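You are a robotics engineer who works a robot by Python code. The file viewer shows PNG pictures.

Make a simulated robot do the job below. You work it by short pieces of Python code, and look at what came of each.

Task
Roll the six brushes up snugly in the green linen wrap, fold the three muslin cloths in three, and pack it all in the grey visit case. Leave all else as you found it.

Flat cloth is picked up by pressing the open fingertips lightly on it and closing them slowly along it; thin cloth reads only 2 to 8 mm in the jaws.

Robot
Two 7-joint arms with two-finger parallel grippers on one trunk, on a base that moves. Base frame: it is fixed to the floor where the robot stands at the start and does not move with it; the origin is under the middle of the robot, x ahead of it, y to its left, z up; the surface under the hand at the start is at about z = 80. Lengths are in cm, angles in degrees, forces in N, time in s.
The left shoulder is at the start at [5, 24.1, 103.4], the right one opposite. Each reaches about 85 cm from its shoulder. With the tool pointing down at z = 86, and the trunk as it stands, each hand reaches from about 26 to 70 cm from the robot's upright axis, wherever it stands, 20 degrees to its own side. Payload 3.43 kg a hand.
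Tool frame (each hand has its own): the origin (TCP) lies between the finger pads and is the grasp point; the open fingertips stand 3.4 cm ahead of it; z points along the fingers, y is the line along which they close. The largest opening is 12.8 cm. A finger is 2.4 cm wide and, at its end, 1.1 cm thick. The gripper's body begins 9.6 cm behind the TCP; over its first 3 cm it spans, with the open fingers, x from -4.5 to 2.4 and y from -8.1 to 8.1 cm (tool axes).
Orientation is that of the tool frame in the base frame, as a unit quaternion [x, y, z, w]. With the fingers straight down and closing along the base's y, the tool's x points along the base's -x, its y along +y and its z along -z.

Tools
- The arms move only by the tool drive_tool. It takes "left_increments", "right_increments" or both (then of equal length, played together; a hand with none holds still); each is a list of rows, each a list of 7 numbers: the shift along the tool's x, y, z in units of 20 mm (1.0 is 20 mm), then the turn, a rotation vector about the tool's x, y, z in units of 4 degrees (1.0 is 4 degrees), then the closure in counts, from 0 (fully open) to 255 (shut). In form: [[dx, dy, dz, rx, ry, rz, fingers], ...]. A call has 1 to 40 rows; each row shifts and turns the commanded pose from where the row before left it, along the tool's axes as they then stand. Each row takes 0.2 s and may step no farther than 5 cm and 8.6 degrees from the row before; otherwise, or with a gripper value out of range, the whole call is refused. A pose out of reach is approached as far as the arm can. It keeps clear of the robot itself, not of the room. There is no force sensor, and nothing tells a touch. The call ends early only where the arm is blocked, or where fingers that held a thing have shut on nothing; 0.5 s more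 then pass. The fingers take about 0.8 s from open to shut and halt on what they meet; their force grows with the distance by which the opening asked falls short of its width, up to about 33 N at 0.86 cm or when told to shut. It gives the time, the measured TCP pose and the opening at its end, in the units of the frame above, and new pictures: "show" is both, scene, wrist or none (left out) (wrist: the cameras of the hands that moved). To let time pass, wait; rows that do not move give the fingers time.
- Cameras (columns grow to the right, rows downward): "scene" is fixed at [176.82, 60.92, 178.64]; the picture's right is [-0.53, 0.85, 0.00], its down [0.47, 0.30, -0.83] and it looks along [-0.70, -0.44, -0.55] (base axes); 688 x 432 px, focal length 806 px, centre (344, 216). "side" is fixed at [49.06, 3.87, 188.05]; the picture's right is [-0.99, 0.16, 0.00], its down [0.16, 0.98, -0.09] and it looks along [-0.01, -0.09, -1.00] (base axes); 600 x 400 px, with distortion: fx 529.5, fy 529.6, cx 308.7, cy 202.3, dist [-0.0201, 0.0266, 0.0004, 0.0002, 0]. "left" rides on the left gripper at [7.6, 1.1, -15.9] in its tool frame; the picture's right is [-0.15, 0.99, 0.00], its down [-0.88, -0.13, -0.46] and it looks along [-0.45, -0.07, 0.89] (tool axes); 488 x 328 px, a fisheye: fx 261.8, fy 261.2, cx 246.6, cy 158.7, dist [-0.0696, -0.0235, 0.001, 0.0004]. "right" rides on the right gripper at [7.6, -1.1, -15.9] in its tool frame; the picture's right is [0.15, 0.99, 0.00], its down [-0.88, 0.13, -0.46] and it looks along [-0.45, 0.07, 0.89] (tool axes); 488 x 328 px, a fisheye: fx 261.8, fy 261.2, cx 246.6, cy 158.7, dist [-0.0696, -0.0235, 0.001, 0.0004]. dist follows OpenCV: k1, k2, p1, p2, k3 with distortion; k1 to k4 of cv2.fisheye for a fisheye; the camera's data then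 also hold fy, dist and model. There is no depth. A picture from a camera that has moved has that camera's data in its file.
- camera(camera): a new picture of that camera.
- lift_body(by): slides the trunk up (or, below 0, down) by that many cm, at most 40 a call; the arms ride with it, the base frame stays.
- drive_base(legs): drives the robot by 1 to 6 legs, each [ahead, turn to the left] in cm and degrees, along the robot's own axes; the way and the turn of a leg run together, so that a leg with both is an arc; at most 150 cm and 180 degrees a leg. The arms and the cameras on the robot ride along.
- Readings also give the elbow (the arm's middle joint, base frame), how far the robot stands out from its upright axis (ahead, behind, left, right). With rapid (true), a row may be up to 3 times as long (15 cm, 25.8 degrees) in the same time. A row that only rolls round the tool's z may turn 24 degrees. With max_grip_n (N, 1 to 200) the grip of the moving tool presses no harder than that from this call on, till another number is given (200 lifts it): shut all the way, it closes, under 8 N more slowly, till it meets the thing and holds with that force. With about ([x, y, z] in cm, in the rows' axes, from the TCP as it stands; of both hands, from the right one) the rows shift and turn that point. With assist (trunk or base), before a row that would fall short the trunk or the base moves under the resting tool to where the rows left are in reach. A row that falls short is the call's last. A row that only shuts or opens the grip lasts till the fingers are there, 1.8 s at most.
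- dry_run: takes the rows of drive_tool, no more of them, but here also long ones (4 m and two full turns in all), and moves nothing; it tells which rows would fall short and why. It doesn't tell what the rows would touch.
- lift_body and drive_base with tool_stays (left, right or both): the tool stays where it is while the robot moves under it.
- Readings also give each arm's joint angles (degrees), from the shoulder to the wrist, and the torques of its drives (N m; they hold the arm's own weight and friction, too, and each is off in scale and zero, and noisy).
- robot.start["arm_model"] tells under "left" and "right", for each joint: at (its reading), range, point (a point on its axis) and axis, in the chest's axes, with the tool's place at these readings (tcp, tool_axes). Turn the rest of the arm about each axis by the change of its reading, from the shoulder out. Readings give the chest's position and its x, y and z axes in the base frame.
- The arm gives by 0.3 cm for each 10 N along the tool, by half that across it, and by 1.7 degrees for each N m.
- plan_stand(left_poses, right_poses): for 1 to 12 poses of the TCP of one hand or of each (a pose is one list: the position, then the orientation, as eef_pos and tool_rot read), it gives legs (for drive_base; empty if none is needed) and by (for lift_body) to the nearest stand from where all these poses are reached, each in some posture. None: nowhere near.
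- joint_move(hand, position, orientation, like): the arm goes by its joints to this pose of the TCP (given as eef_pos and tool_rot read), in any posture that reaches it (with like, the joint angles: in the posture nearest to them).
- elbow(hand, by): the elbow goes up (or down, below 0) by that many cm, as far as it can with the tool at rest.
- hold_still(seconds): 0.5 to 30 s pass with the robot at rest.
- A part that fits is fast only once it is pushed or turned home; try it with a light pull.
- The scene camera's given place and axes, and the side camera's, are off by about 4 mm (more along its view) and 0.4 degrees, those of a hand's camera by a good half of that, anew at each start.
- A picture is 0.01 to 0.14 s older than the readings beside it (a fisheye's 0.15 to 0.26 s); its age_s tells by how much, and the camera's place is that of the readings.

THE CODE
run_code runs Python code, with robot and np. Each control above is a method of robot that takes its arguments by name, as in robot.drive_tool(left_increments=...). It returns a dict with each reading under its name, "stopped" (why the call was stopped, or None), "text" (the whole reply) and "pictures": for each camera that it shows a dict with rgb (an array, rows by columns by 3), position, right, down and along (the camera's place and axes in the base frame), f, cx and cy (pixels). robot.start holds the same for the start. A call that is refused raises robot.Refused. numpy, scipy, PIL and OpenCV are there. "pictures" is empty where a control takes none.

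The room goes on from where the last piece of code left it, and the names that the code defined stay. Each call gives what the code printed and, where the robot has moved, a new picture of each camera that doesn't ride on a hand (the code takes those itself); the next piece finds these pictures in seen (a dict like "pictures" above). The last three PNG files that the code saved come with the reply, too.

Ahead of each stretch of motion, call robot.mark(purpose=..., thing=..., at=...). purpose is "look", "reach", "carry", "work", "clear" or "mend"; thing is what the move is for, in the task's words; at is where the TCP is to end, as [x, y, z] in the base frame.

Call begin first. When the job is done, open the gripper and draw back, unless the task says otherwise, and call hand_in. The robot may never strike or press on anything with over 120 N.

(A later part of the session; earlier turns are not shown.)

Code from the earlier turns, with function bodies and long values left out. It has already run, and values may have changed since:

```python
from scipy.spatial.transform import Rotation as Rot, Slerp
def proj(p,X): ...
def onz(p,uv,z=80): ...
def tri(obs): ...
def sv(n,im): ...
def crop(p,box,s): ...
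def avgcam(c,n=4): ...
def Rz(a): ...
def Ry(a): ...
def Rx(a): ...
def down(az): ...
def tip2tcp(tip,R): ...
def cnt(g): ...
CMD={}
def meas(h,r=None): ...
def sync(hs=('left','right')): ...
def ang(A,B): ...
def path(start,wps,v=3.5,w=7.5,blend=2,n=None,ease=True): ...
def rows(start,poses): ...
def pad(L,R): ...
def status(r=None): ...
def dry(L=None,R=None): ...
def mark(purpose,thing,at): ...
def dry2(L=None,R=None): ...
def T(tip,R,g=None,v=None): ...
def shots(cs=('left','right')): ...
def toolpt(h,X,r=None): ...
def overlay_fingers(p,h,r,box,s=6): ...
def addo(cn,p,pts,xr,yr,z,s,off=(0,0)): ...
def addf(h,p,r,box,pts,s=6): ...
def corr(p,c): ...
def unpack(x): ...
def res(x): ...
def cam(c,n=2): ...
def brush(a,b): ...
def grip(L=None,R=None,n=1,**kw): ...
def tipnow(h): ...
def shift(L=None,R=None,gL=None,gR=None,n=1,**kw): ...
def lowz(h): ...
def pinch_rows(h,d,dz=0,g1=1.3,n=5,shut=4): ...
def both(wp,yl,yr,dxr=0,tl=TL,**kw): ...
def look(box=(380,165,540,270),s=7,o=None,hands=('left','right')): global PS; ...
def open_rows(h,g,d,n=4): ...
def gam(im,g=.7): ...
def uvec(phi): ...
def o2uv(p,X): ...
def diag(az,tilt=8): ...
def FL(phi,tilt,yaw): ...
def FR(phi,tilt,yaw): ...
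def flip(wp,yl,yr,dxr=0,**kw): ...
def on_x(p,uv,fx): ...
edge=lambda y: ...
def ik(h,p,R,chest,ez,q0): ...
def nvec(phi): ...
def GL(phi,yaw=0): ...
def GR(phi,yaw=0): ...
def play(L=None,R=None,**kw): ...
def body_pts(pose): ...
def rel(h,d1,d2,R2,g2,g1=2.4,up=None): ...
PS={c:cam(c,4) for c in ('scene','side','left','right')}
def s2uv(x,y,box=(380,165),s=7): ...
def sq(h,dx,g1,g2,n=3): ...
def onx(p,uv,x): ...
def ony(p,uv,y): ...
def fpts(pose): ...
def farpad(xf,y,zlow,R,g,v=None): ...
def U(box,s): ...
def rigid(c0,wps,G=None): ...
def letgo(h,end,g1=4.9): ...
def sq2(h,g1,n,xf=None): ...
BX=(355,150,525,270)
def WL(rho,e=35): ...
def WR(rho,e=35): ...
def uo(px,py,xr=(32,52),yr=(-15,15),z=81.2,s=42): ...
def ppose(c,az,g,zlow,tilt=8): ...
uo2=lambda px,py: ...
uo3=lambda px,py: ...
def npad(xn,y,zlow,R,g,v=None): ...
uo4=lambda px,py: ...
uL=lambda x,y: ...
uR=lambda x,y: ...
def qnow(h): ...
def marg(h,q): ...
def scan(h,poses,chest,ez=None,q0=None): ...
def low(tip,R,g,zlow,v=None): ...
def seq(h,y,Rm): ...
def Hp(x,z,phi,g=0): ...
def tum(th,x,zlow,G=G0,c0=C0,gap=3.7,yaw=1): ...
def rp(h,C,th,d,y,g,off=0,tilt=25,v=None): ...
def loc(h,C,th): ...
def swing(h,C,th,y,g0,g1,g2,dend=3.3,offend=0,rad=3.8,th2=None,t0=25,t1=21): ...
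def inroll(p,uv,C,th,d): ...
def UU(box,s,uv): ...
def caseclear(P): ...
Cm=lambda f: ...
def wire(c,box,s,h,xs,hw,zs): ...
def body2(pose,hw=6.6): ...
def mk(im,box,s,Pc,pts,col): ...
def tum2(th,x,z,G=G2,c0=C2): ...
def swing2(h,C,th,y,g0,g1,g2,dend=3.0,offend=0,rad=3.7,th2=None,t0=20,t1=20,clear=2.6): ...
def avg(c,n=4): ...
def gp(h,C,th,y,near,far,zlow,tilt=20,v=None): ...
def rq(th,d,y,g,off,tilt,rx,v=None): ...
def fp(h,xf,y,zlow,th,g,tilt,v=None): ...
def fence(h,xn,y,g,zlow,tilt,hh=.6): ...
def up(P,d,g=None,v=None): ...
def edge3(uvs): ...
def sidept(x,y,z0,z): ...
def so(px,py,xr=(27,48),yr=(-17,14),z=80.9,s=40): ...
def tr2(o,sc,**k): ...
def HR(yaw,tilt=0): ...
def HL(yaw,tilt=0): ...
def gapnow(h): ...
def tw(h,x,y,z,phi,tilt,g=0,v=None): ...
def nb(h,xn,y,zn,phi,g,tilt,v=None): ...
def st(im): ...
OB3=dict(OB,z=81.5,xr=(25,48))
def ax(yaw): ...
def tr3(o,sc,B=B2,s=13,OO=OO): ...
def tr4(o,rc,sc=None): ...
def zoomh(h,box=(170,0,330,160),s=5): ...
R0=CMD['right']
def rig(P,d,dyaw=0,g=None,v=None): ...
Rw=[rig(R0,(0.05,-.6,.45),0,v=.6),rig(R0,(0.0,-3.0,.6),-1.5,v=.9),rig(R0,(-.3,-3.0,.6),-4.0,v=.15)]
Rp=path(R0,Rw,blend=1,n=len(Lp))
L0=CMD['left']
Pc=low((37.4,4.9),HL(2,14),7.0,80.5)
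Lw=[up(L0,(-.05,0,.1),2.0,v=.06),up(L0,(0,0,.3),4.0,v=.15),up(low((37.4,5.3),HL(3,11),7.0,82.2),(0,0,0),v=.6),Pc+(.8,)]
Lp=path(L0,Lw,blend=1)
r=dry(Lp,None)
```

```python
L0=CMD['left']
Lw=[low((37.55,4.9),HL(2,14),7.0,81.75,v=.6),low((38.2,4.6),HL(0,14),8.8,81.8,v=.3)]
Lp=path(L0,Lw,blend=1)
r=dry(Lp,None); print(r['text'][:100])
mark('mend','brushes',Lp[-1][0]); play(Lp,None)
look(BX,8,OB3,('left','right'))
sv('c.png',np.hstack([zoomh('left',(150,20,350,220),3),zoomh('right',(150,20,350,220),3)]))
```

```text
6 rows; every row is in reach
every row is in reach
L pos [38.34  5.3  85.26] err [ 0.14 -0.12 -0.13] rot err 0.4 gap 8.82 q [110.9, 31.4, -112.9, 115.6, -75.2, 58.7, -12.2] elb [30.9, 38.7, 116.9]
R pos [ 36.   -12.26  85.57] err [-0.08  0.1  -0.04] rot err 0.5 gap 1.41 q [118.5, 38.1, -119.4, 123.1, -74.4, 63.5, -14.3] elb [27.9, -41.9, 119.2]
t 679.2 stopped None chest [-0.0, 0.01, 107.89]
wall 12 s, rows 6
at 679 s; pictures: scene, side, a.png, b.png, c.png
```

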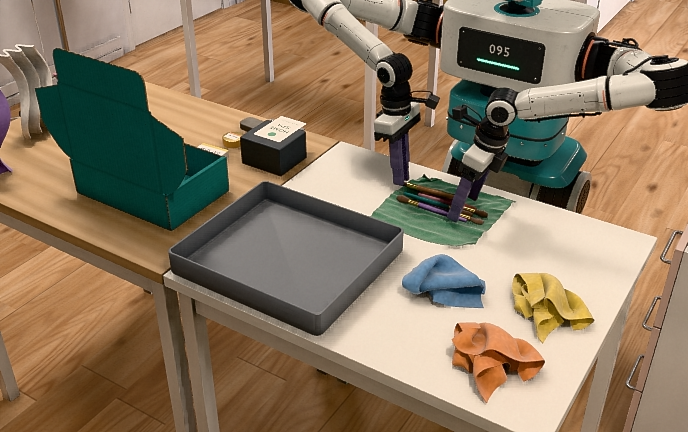

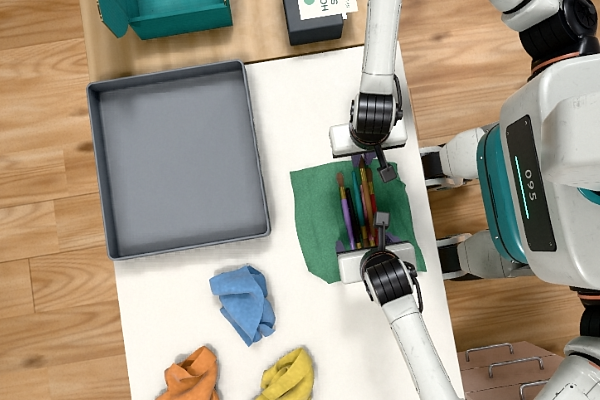

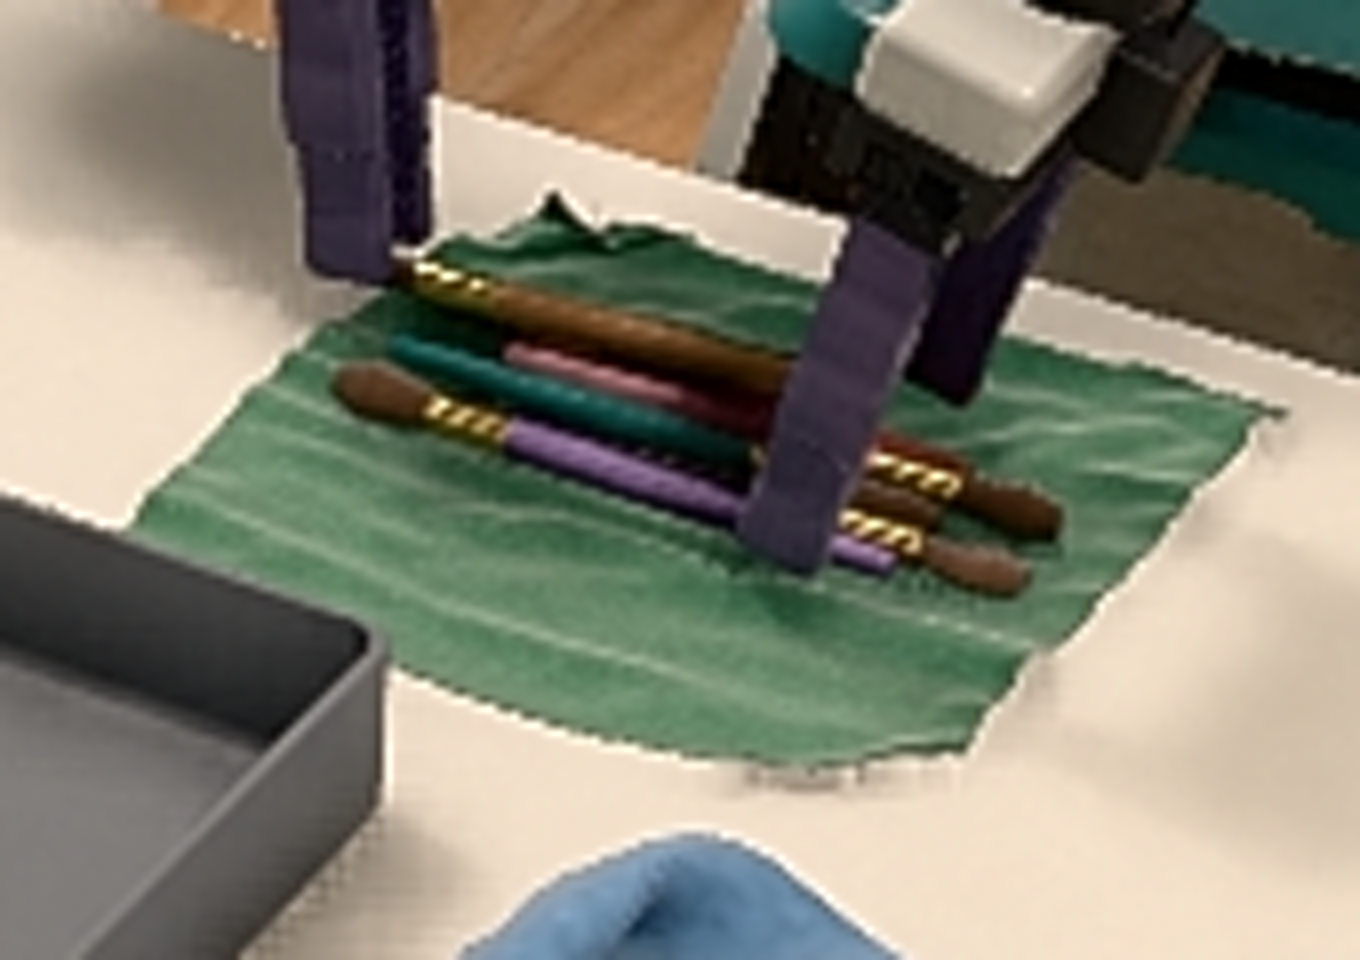

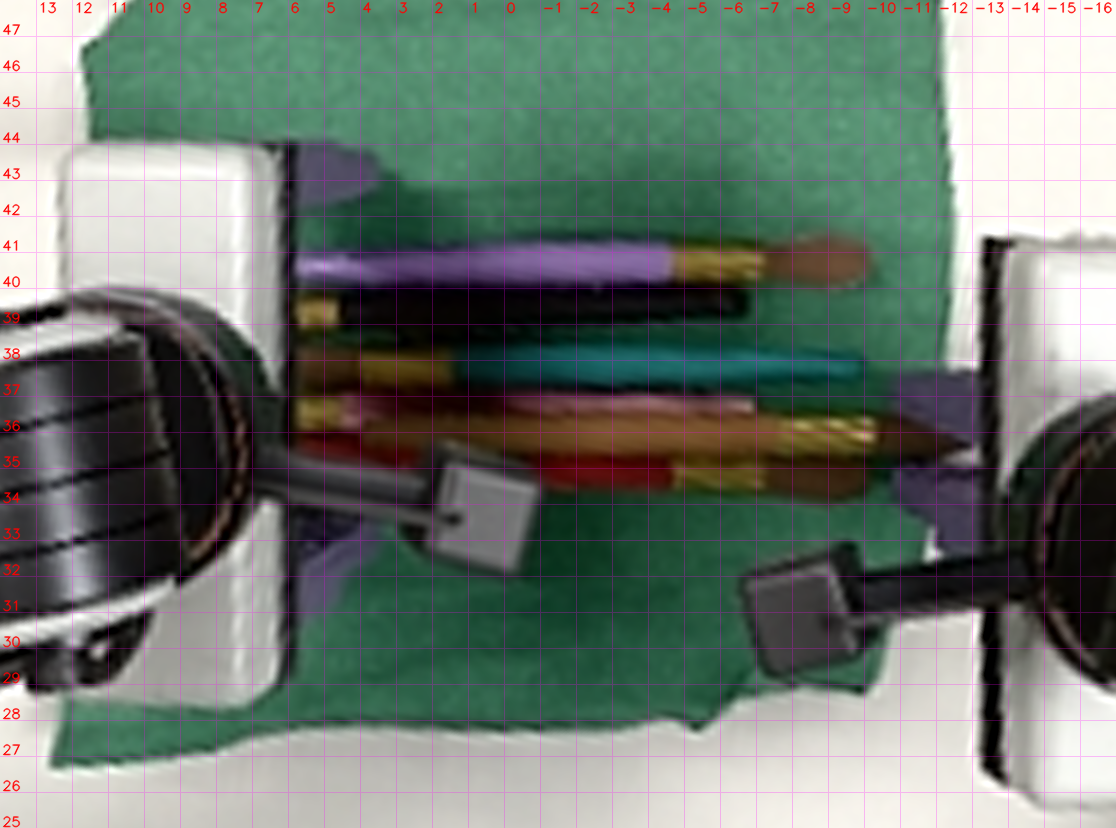

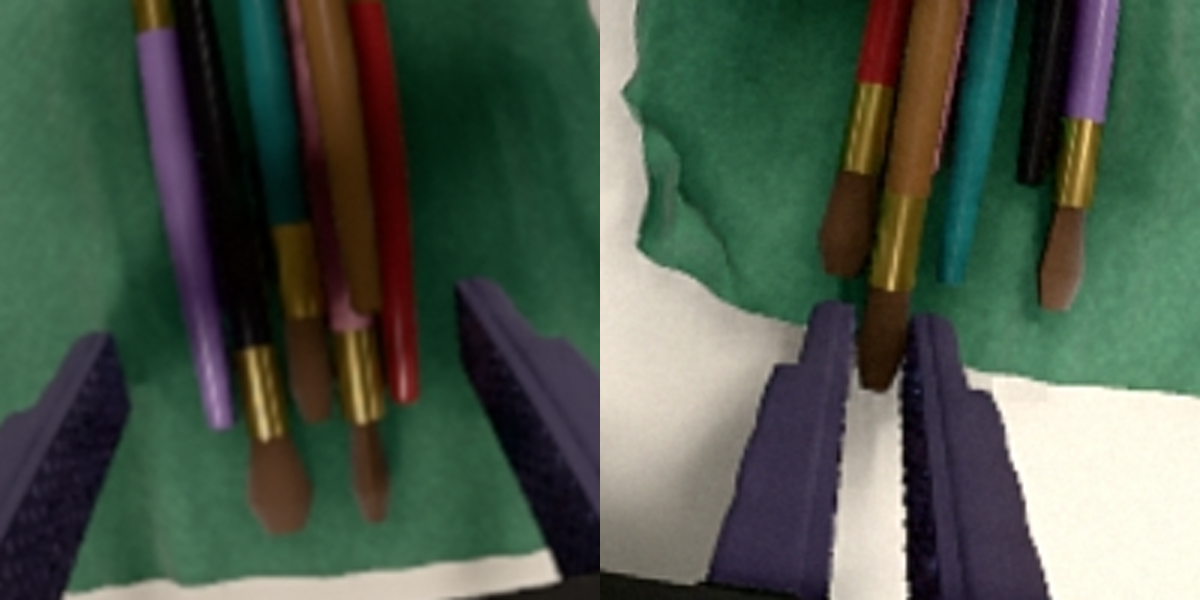

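```python
L0=CMD['left']
Lw=[low((37.85,4.6),HL(0,14),8.3,80.5,v=.6),low((37.7,4.6),HL(0,14),7.0,80.5,v=.07),low((37.55,4.6),HL(0,14),5.7,80.5,v=.04)]
Lp=path(L0,Lw,blend=1)
print([round(p[2],1) for p in Lp])
r=dry(Lp,None); print(r['text'][:100])
mark('work','brushes',Lp[-1][0]); play(Lp,None,max_grip_n=8)
look(BX,8,OB3,('left','right'))
sv('c.png',np.hstack([zoomh('left',(150,20,350,220),3),zoomh('right',(150,20,350,220),3)]))
```

```text
[np.float64(8.7), np.float64(8.5), np.float64(8.2), np.float64(7.7), np.float64(7.2), np.float64(6.8), np.float64(6.5), np.float64(6.2), np.float64(5.8), np.float64(5.7)]
10 rows; every row is in reach
every row is in reach
L pos [37.68  5.24 83.93] err [ 0.13 -0.18 -0.16] rot err 0.4 gap 6.11 q [109.7, 31.3, -113.9, 117.0, -77.7, 57.2, -10.4] elb [31.1, 38.6, 116.39]
R pos [ 36.01 -12.26  85.55] err [-0.07  0.1  -0.06] rot err 0.5 gap 1.41 q [118.4, 38.1, -119.4, 123.1, -74.4, 63.4, -14.3] elb [27.9, -41.9, 119.2]
t 687.0 stopped None chest [-0.0, -0.0, 107.89]
wall 29 s, rows 10
at 687 s; pictures: scene, side, a.png, b.png, c.png
```

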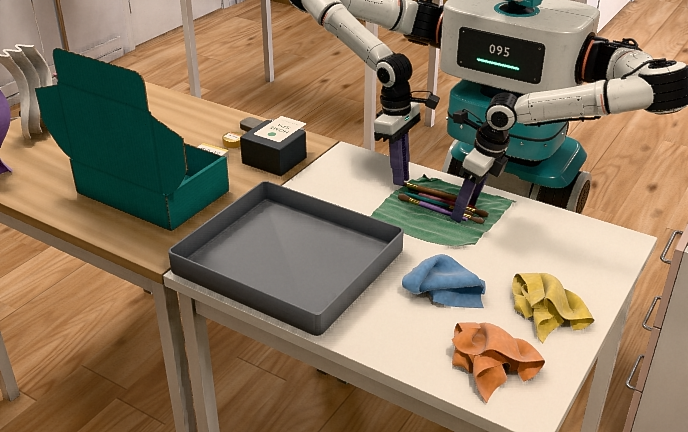

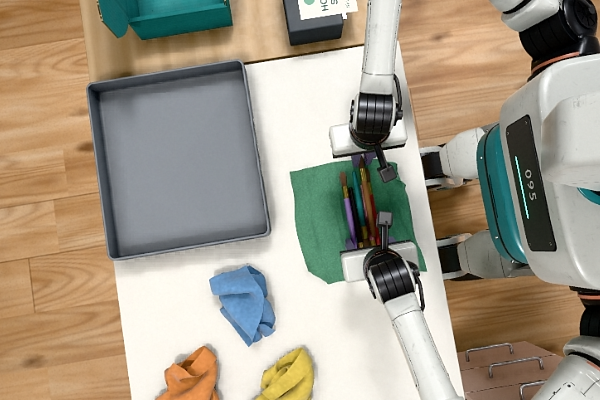

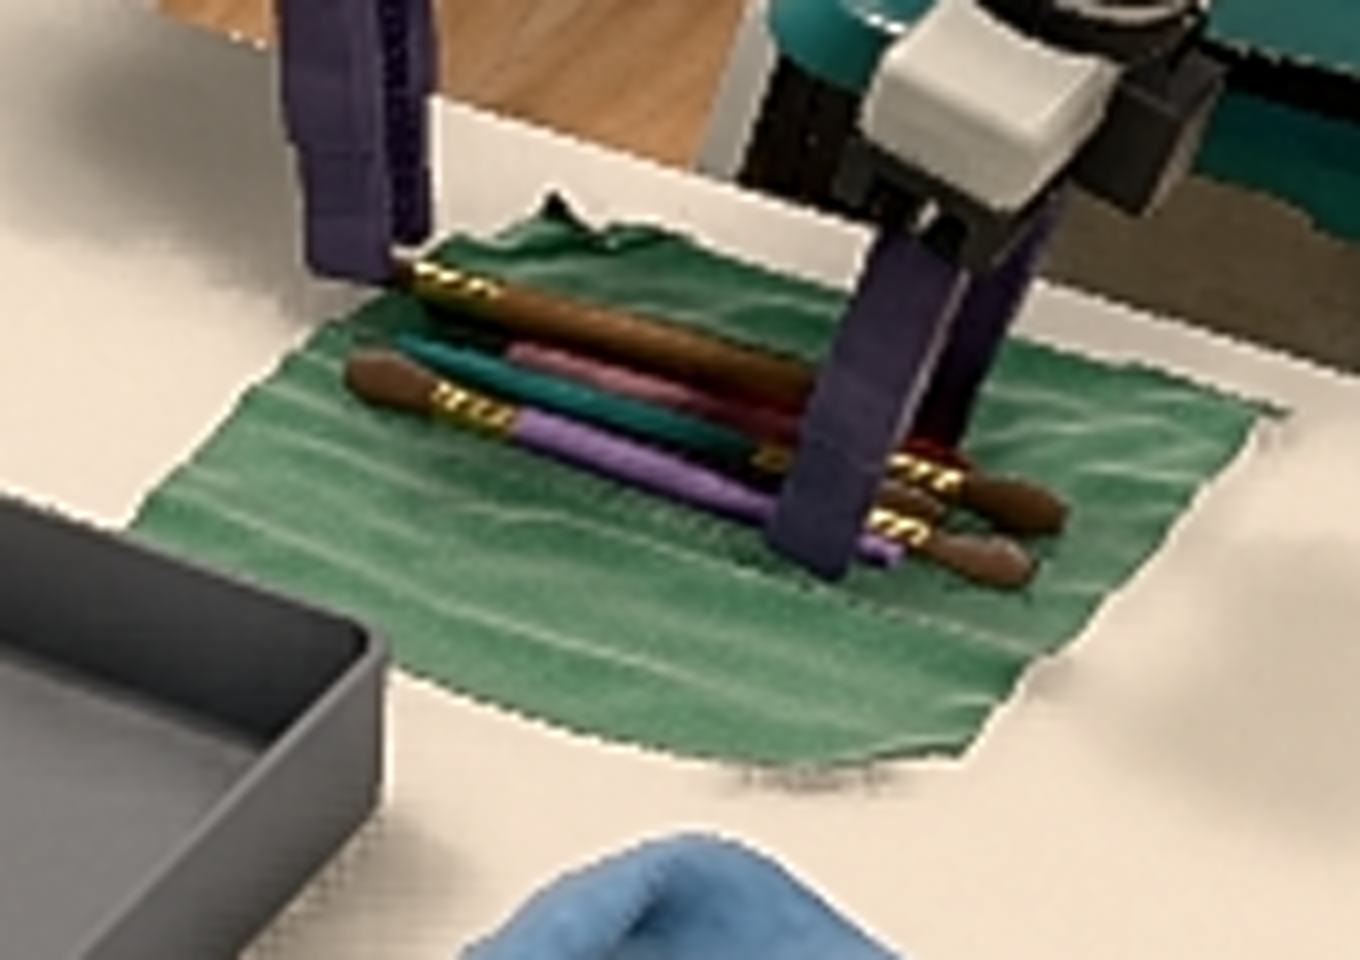

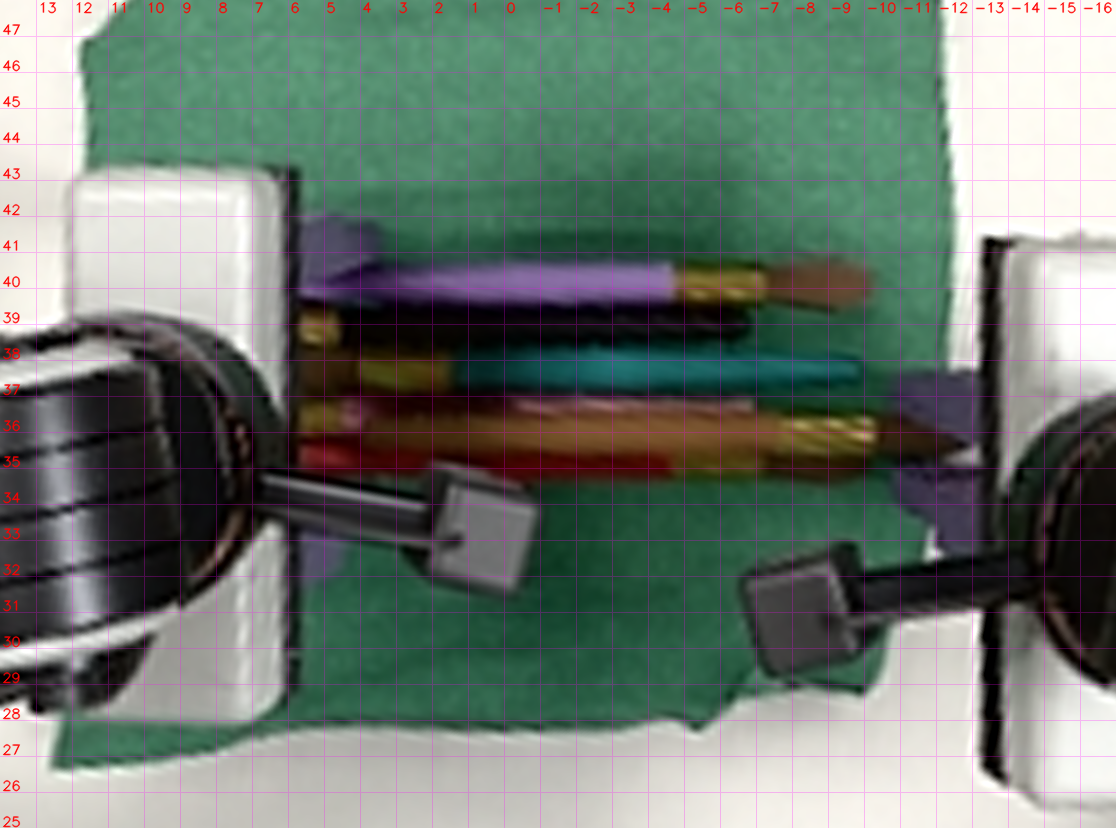

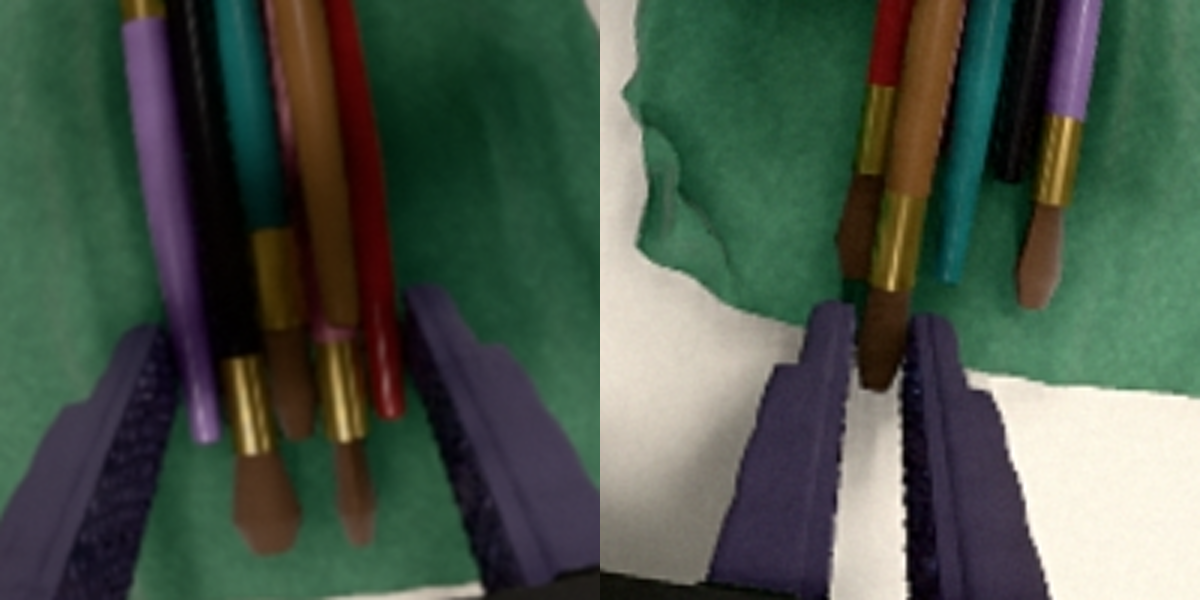

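```python
def cu(u,v,box=(150,20),s=3): return (box[0]+(u+.5)/s-.5,box[1]+(v+.5)/s-.5)
pl,pr,ps=PS['left'],PS['right'],PS['side']
def sp(x,y): return proj(ps,np.array([x,y,81.0]))
print(OB3)
print('brown tip',tri([(pl,cu(342,324)),(ps,sp(35.95,4.0))]))
print('brown junction',tri([(pr,cu(890-600,291)),(ps,sp(35.95,-10.25))]))
print('brown ferrule start',tri([(pr,cu(902-600,196)),(ps,sp(35.95,-7.7))]))
print('purple junction',tri([(pr,cu(1049-600,205)),(ps,sp(40.05,-7.25))]))
print('purple end',tri([(pr,cu(1033-600,307)),(ps,sp(40.05,-10.15))]))
print('teal tip',tri([(pr,cu(950-600,282)),(ps,sp(37.7,-9.8))]))
print('black junction',onz(pl,cu(254,455),80.85),'pink junction',onz(pl,cu(349,440),80.9),'red tip',onz(pl,cu(393,418),80.8),'purple tip',onz(pl,cu(205,442),80.8))
print(tipnow('right'),tipnow('left'))
sv('a.png',np.asarray(crop(pl,(190,60,320,215),7))); sv('b.png',np.asarray(crop(pr,(210,20,330,160),7)))
```

```text
{'xr': (25, 48), 'yr': (-17, 14), 'z': 81.5, 's': 36, 'grid': 1}
brown tip (array([36.25275761,  3.97249442, 83.22230107]), [0.04, 0.04])
brown junction (array([ 36.08561028, -10.16308295,  82.53201256]), [0.12, 0.12])
brown ferrule start (array([36.00925902, -7.74276289, 81.36136191]), [0.08, 0.08])
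purple junction (array([40.08369065, -7.31334658, 81.24850533]), [0.09, 0.09])
purple end (array([ 40.08561251, -10.17288422,  81.719691  ]), [0.12, 0.12])
teal tip (array([37.71437347, -9.87533122, 81.43580994]), [0.13, 0.13])
black junction [39.05597661  7.39605796 80.85      ] pink junction [36.47739063  7.31571514 80.9       ] red tip [35.23551722  6.9035274  80.8       ] purple tip [40.3220899   6.87209646 80.8       ]
[ 36.08       -12.          82.22543416] [37.55        4.6        80.79030627]
at 687 s; pictures: a.png, b.png
```

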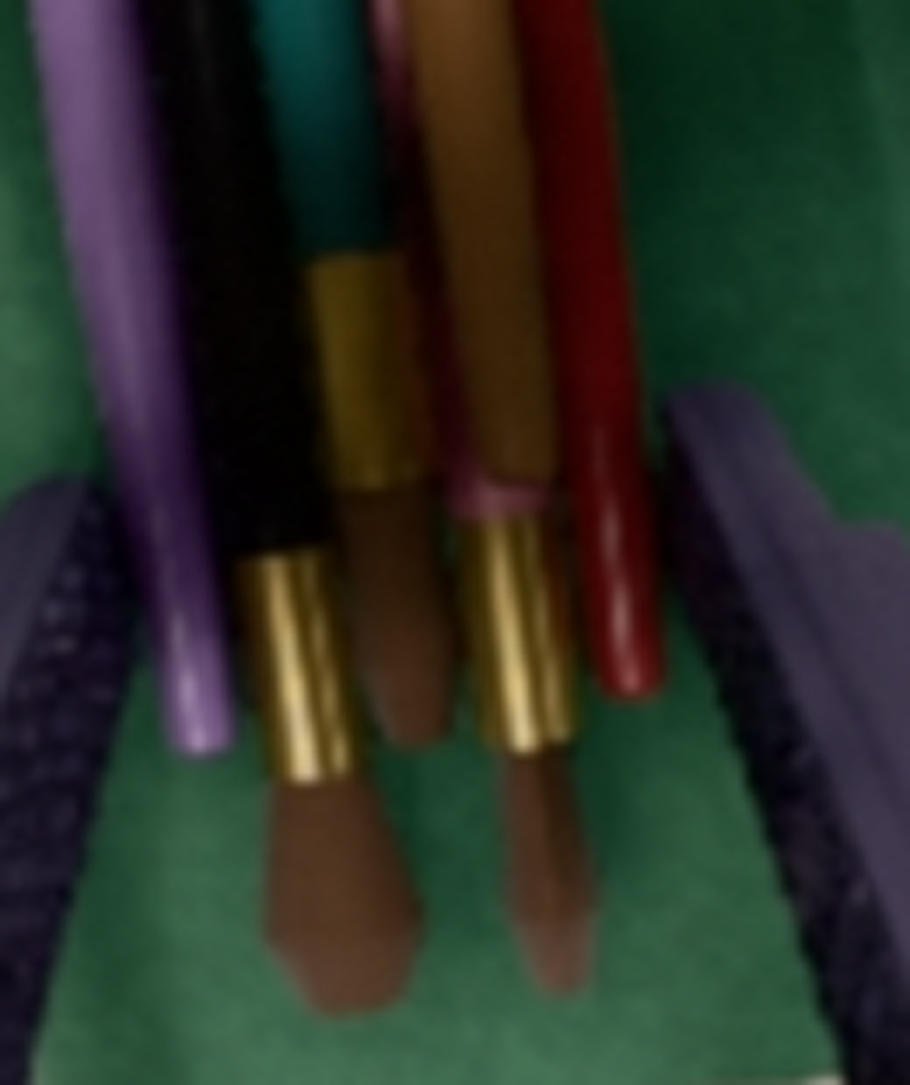

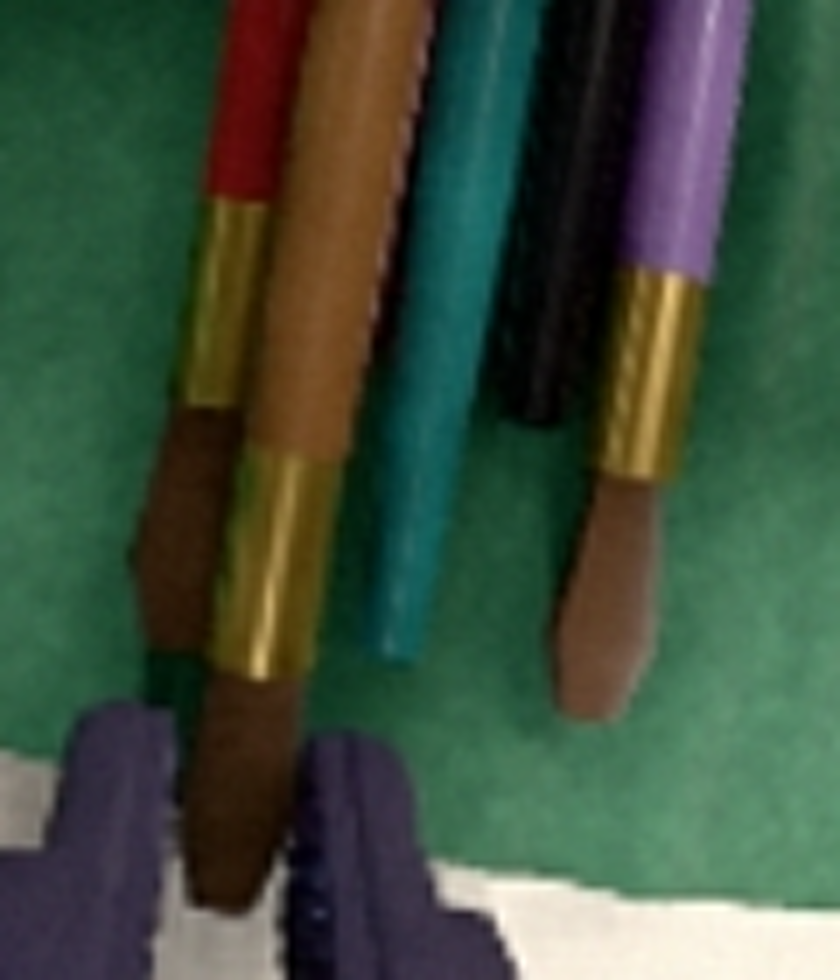

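```python
status()
psn=PS['scene']
for uv,x in (((420,270),36.09),((490,290),36.1),((650,334),36.15),((800,378),36.2)):
    print(np.round(onx(psn,UU(BX,8,uv),x),2))
for uv,x in (((440,400),40.1),((520,424),40.1),((650,466),40.15),((770,508),40.2),((890,552),40.3)):
    print('purple',np.round(onx(psn,UU(BX,8,uv),x),2))
L0=CMD['left'];R0=CMD['right']
print(np.round(Rot.from_matrix(R0[1]@HR(0,6).T).as_rotvec()*57.3,2))
Lw=[low((36.75,4.6),HL(0,14),5.7,80.5,v=.3),low((36.85,4.7),HL(0,14),6.5,80.5,v=.06),low((36.85,4.9),HL(0,22),6.5,80.5,v=.12)]
Lp=path(L0,Lw,blend=1)
Rw=[rig(R0,(.15,3.0,0),.5,v=.6),rig(R0,(.22,4.6,0),.65,v=.6)]
Rp=path(R0,Rw,blend=1,n=len(Lp))
print(len(Lp)); r=dry(Lp,Rp); print(r['text'][:400])
```

```text
L pos [37.68  5.24 83.93] err [ 0.13 -0.18 -0.16] rot err 0.4 gap 6.11 q [109.7, 31.3, -113.9, 117.0, -77.7, 57.2, -10.4] elb [31.1, 38.6, 116.39]
R pos [ 36.01 -12.26  85.55] err [-0.07  0.1  -0.06] rot err 0.5 gap 1.41 q [118.4, 38.1, -119.4, 123.1, -74.4, 63.4, -14.3] elb [27.9, -41.9, 119.2]
t 687.0 stopped None chest [-0.0, -0.0, 107.89]
[ 36.09 -10.07  82.32]
[36.1  -7.81 82.39]
[36.15 -2.73 82.64]
[36.2   1.92 82.78]
purple [40.1  -7.2  81.05]
purple [40.1  -4.68 81.11]
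purple [40.15 -0.61 81.16]
purple [40.2   3.07 81.1 ]
purple [40.3   6.72 81.01]
[-0. -0.  0.]
12
12 rows; every row is in reach
every row is in reach
at 687 s; pictures: scene, side
```

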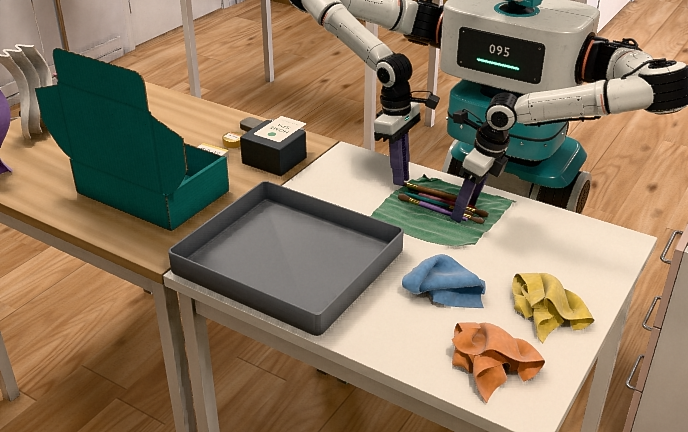

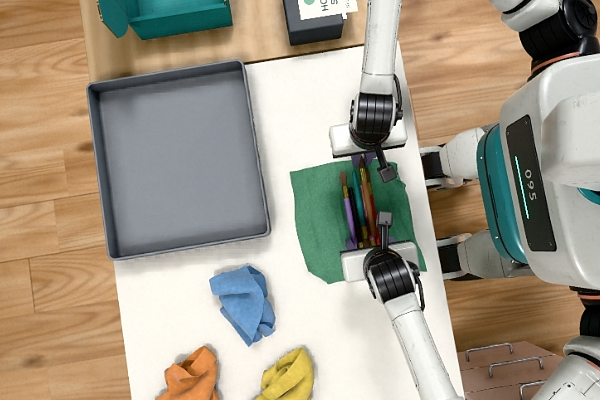

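```python
L0=CMD['left'];R0=CMD['right']
Lw=[low((36.75,4.6),HL(0,14),5.7,80.5,v=.3),low((36.85,4.7),HL(0,14),6.45,80.5,v=.1),low((36.85,4.9),HL(0,24),6.45,80.5,v=.12)]
Lp=path(L0,Lw,blend=1)
t0=tipnow('right')
Rw=[T(t0+(.1,2.0,.15),HR(.3,6),0,.45),T(t0+(.22,4.6,.15),HR(.65,4.5),0,.45),T(t0+(.22,4.6,-.1),HR(.65,3.9),0,.12)]
Rp=path(R0,Rw,blend=1); n=max(len(Lp),len(Rp)); Lp+= [Lp[-1]]*(n-len(Lp)); Rp+=[Rp[-1]]*(n-len(Rp))
print(len(Lp)); r=dry(Lp,Rp); print(r['text'][:400])
if 'every row' in r['text']:
    mark('carry','brushes',Rp[-1][0]); play(Lp,Rp)
    look(BX,8,OB3,('left','right'))
    sv('c.png',np.hstack([zoomh('left',(150,20,350,220),3),zoomh('right',(150,20,350,220),3)]))
```

```text
14
14 rows; every row is in reach
every row is in reach
L pos [36.9   6.13 84.01] err [ 0.05 -0.15 -0.08] rot err 0.5 gap 6.4 q [106.6, 41.4, -113.3, 121.9, -79.1, 50.3, -15.5] elb [28.7, 43.2, 114.1]
R pos [36.24 -7.56 85.55] err [-0.06  0.07  0.03] rot err 0.7 gap 1.39 q [116.6, 27.4, -116.3, 118.0, -72.9, 64.0, -9.1] elb [30.8, -36.8, 119.8]
t 689.9 stopped None chest [-0.02, -0.0, 107.89]
wall 26 s, rows 14
at 690 s; pictures: scene, side, a.png, b.png, c.png
```

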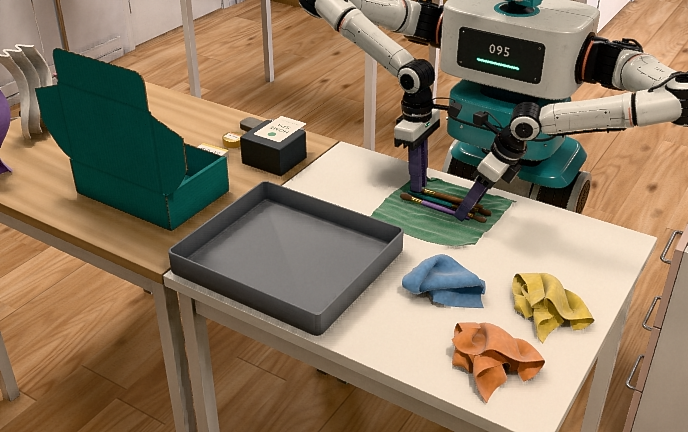

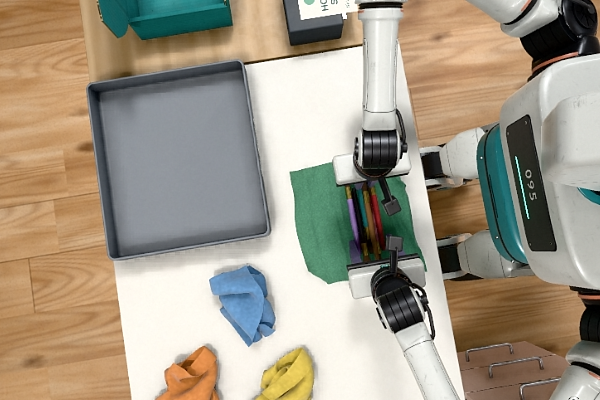

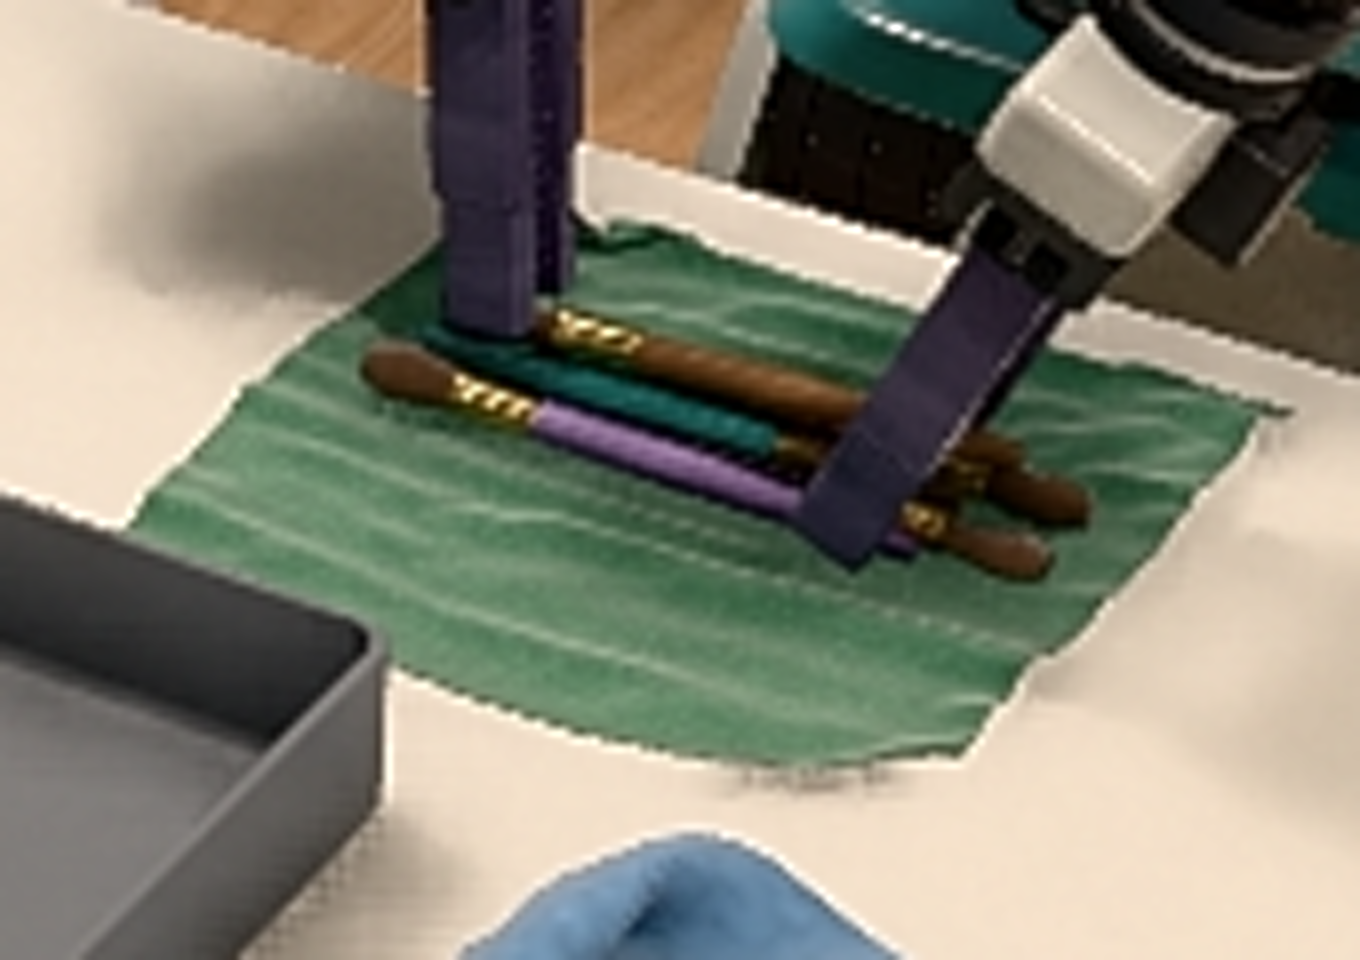

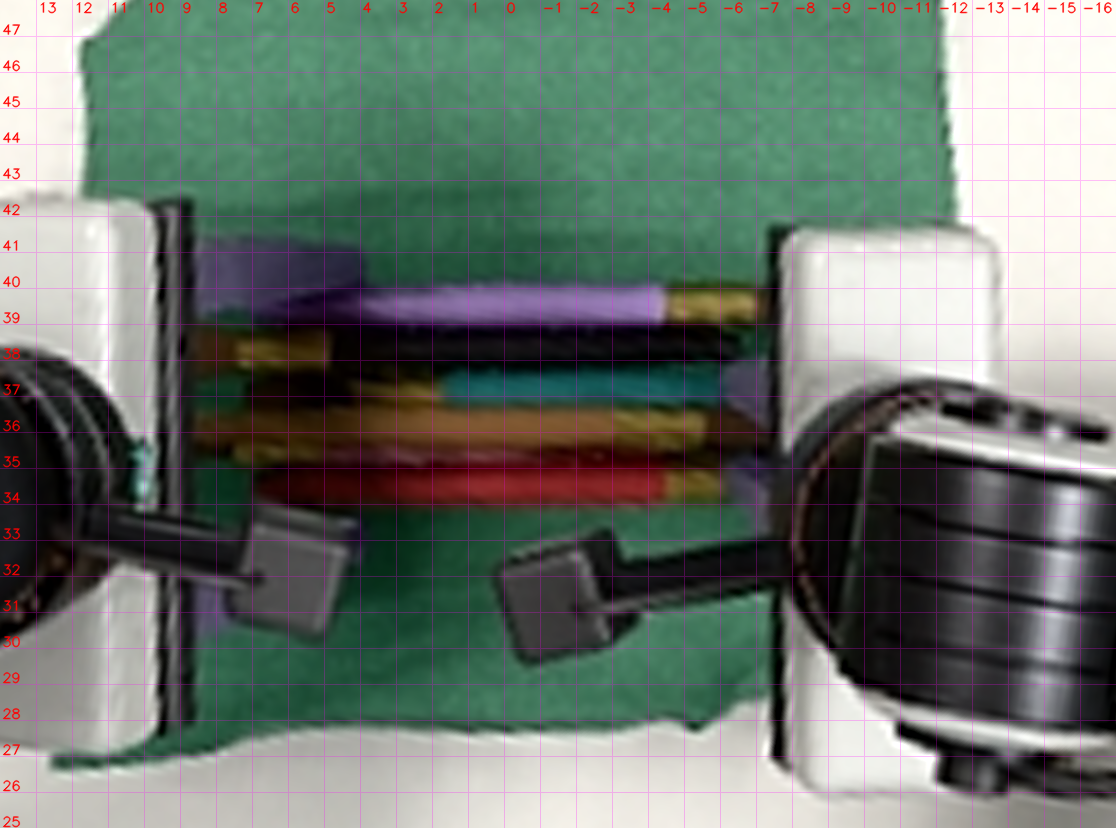

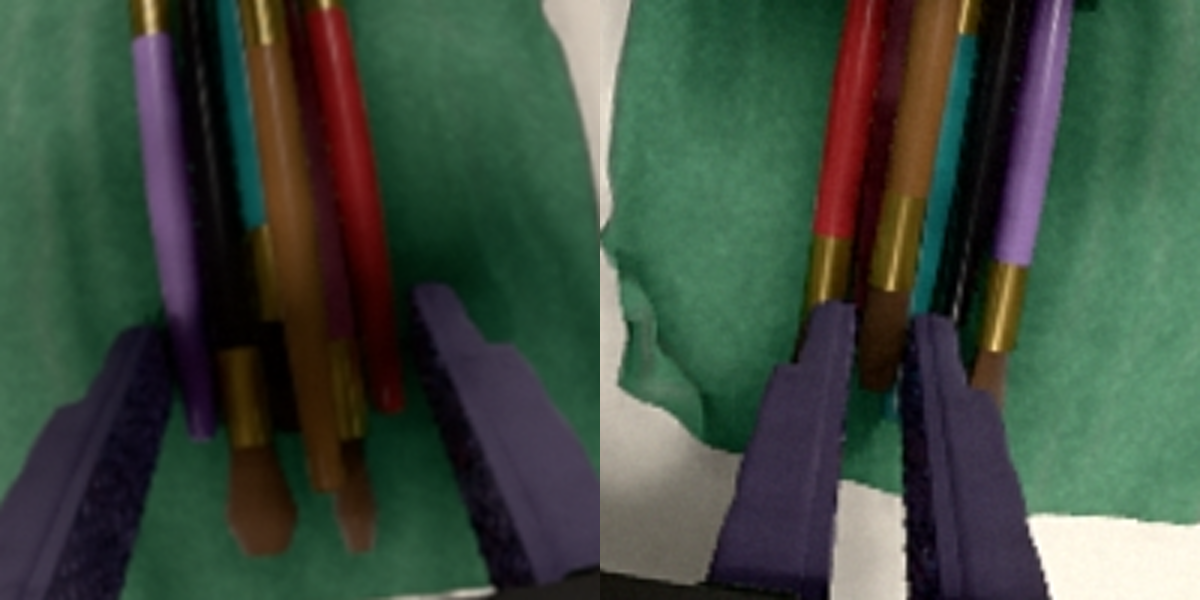

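```python
psn=PS['scene']
for uv,x in (((555,322),36.25),((638,343),36.25),((800,395),36.25),((1020,457),36.25)):
    print(np.round(onx(psn,UU(BX,8,uv),x),2))
for uv,x in (((458,388),39.55),((536,413),39.55),((660,455),39.5),((790,497),39.5)):
    print('purple',np.round(onx(psn,UU(BX,8,uv),x),2))
R0=CMD['right']
Rp=[up(R0,(0.03,0,-.12)),up(R0,(0.03,0,-.15),1.9),up(R0,(0.03,0,-.15),1.9)]
mark('clear','brushes',Rp[-1][0]); play(None,Rp)
look(BX,8,OB3,('left','right'))
sv('c.png',np.hstack([zoomh('left',(150,20,350,220),3),zoomh('right',(150,20,350,220),3)]))
```

```text
[36.25 -5.63 82.12]
[36.25 -3.03 82.29]
[36.25  1.99 82.27]
[36.25  8.59 82.51]
purple [39.55 -6.94 81.24]
purple [39.55 -4.47 81.25]
purple [39.5  -0.63 81.16]
purple [39.5   3.34 81.16]
L pos [36.92  6.14 84.  ] err [ 0.07 -0.14 -0.09] rot err 0.5 gap 6.4 q [106.6, 41.4, -113.3, 121.9, -79.0, 50.4, -15.5] elb [28.7, 43.2, 114.1]
R pos [36.23 -7.53 85.3 ] err [-0.1   0.1  -0.07] rot err 0.3 gap 1.89 q [116.5, 26.9, -116.6, 118.1, -73.5, 63.9, -8.5] elb [30.9, -36.5, 119.8]
t 690.9 stopped None chest [-0.0, -0.0, 107.88]
wall 6 s, rows 3
at 691 s; pictures: scene, side, a.png, b.png, c.png
```

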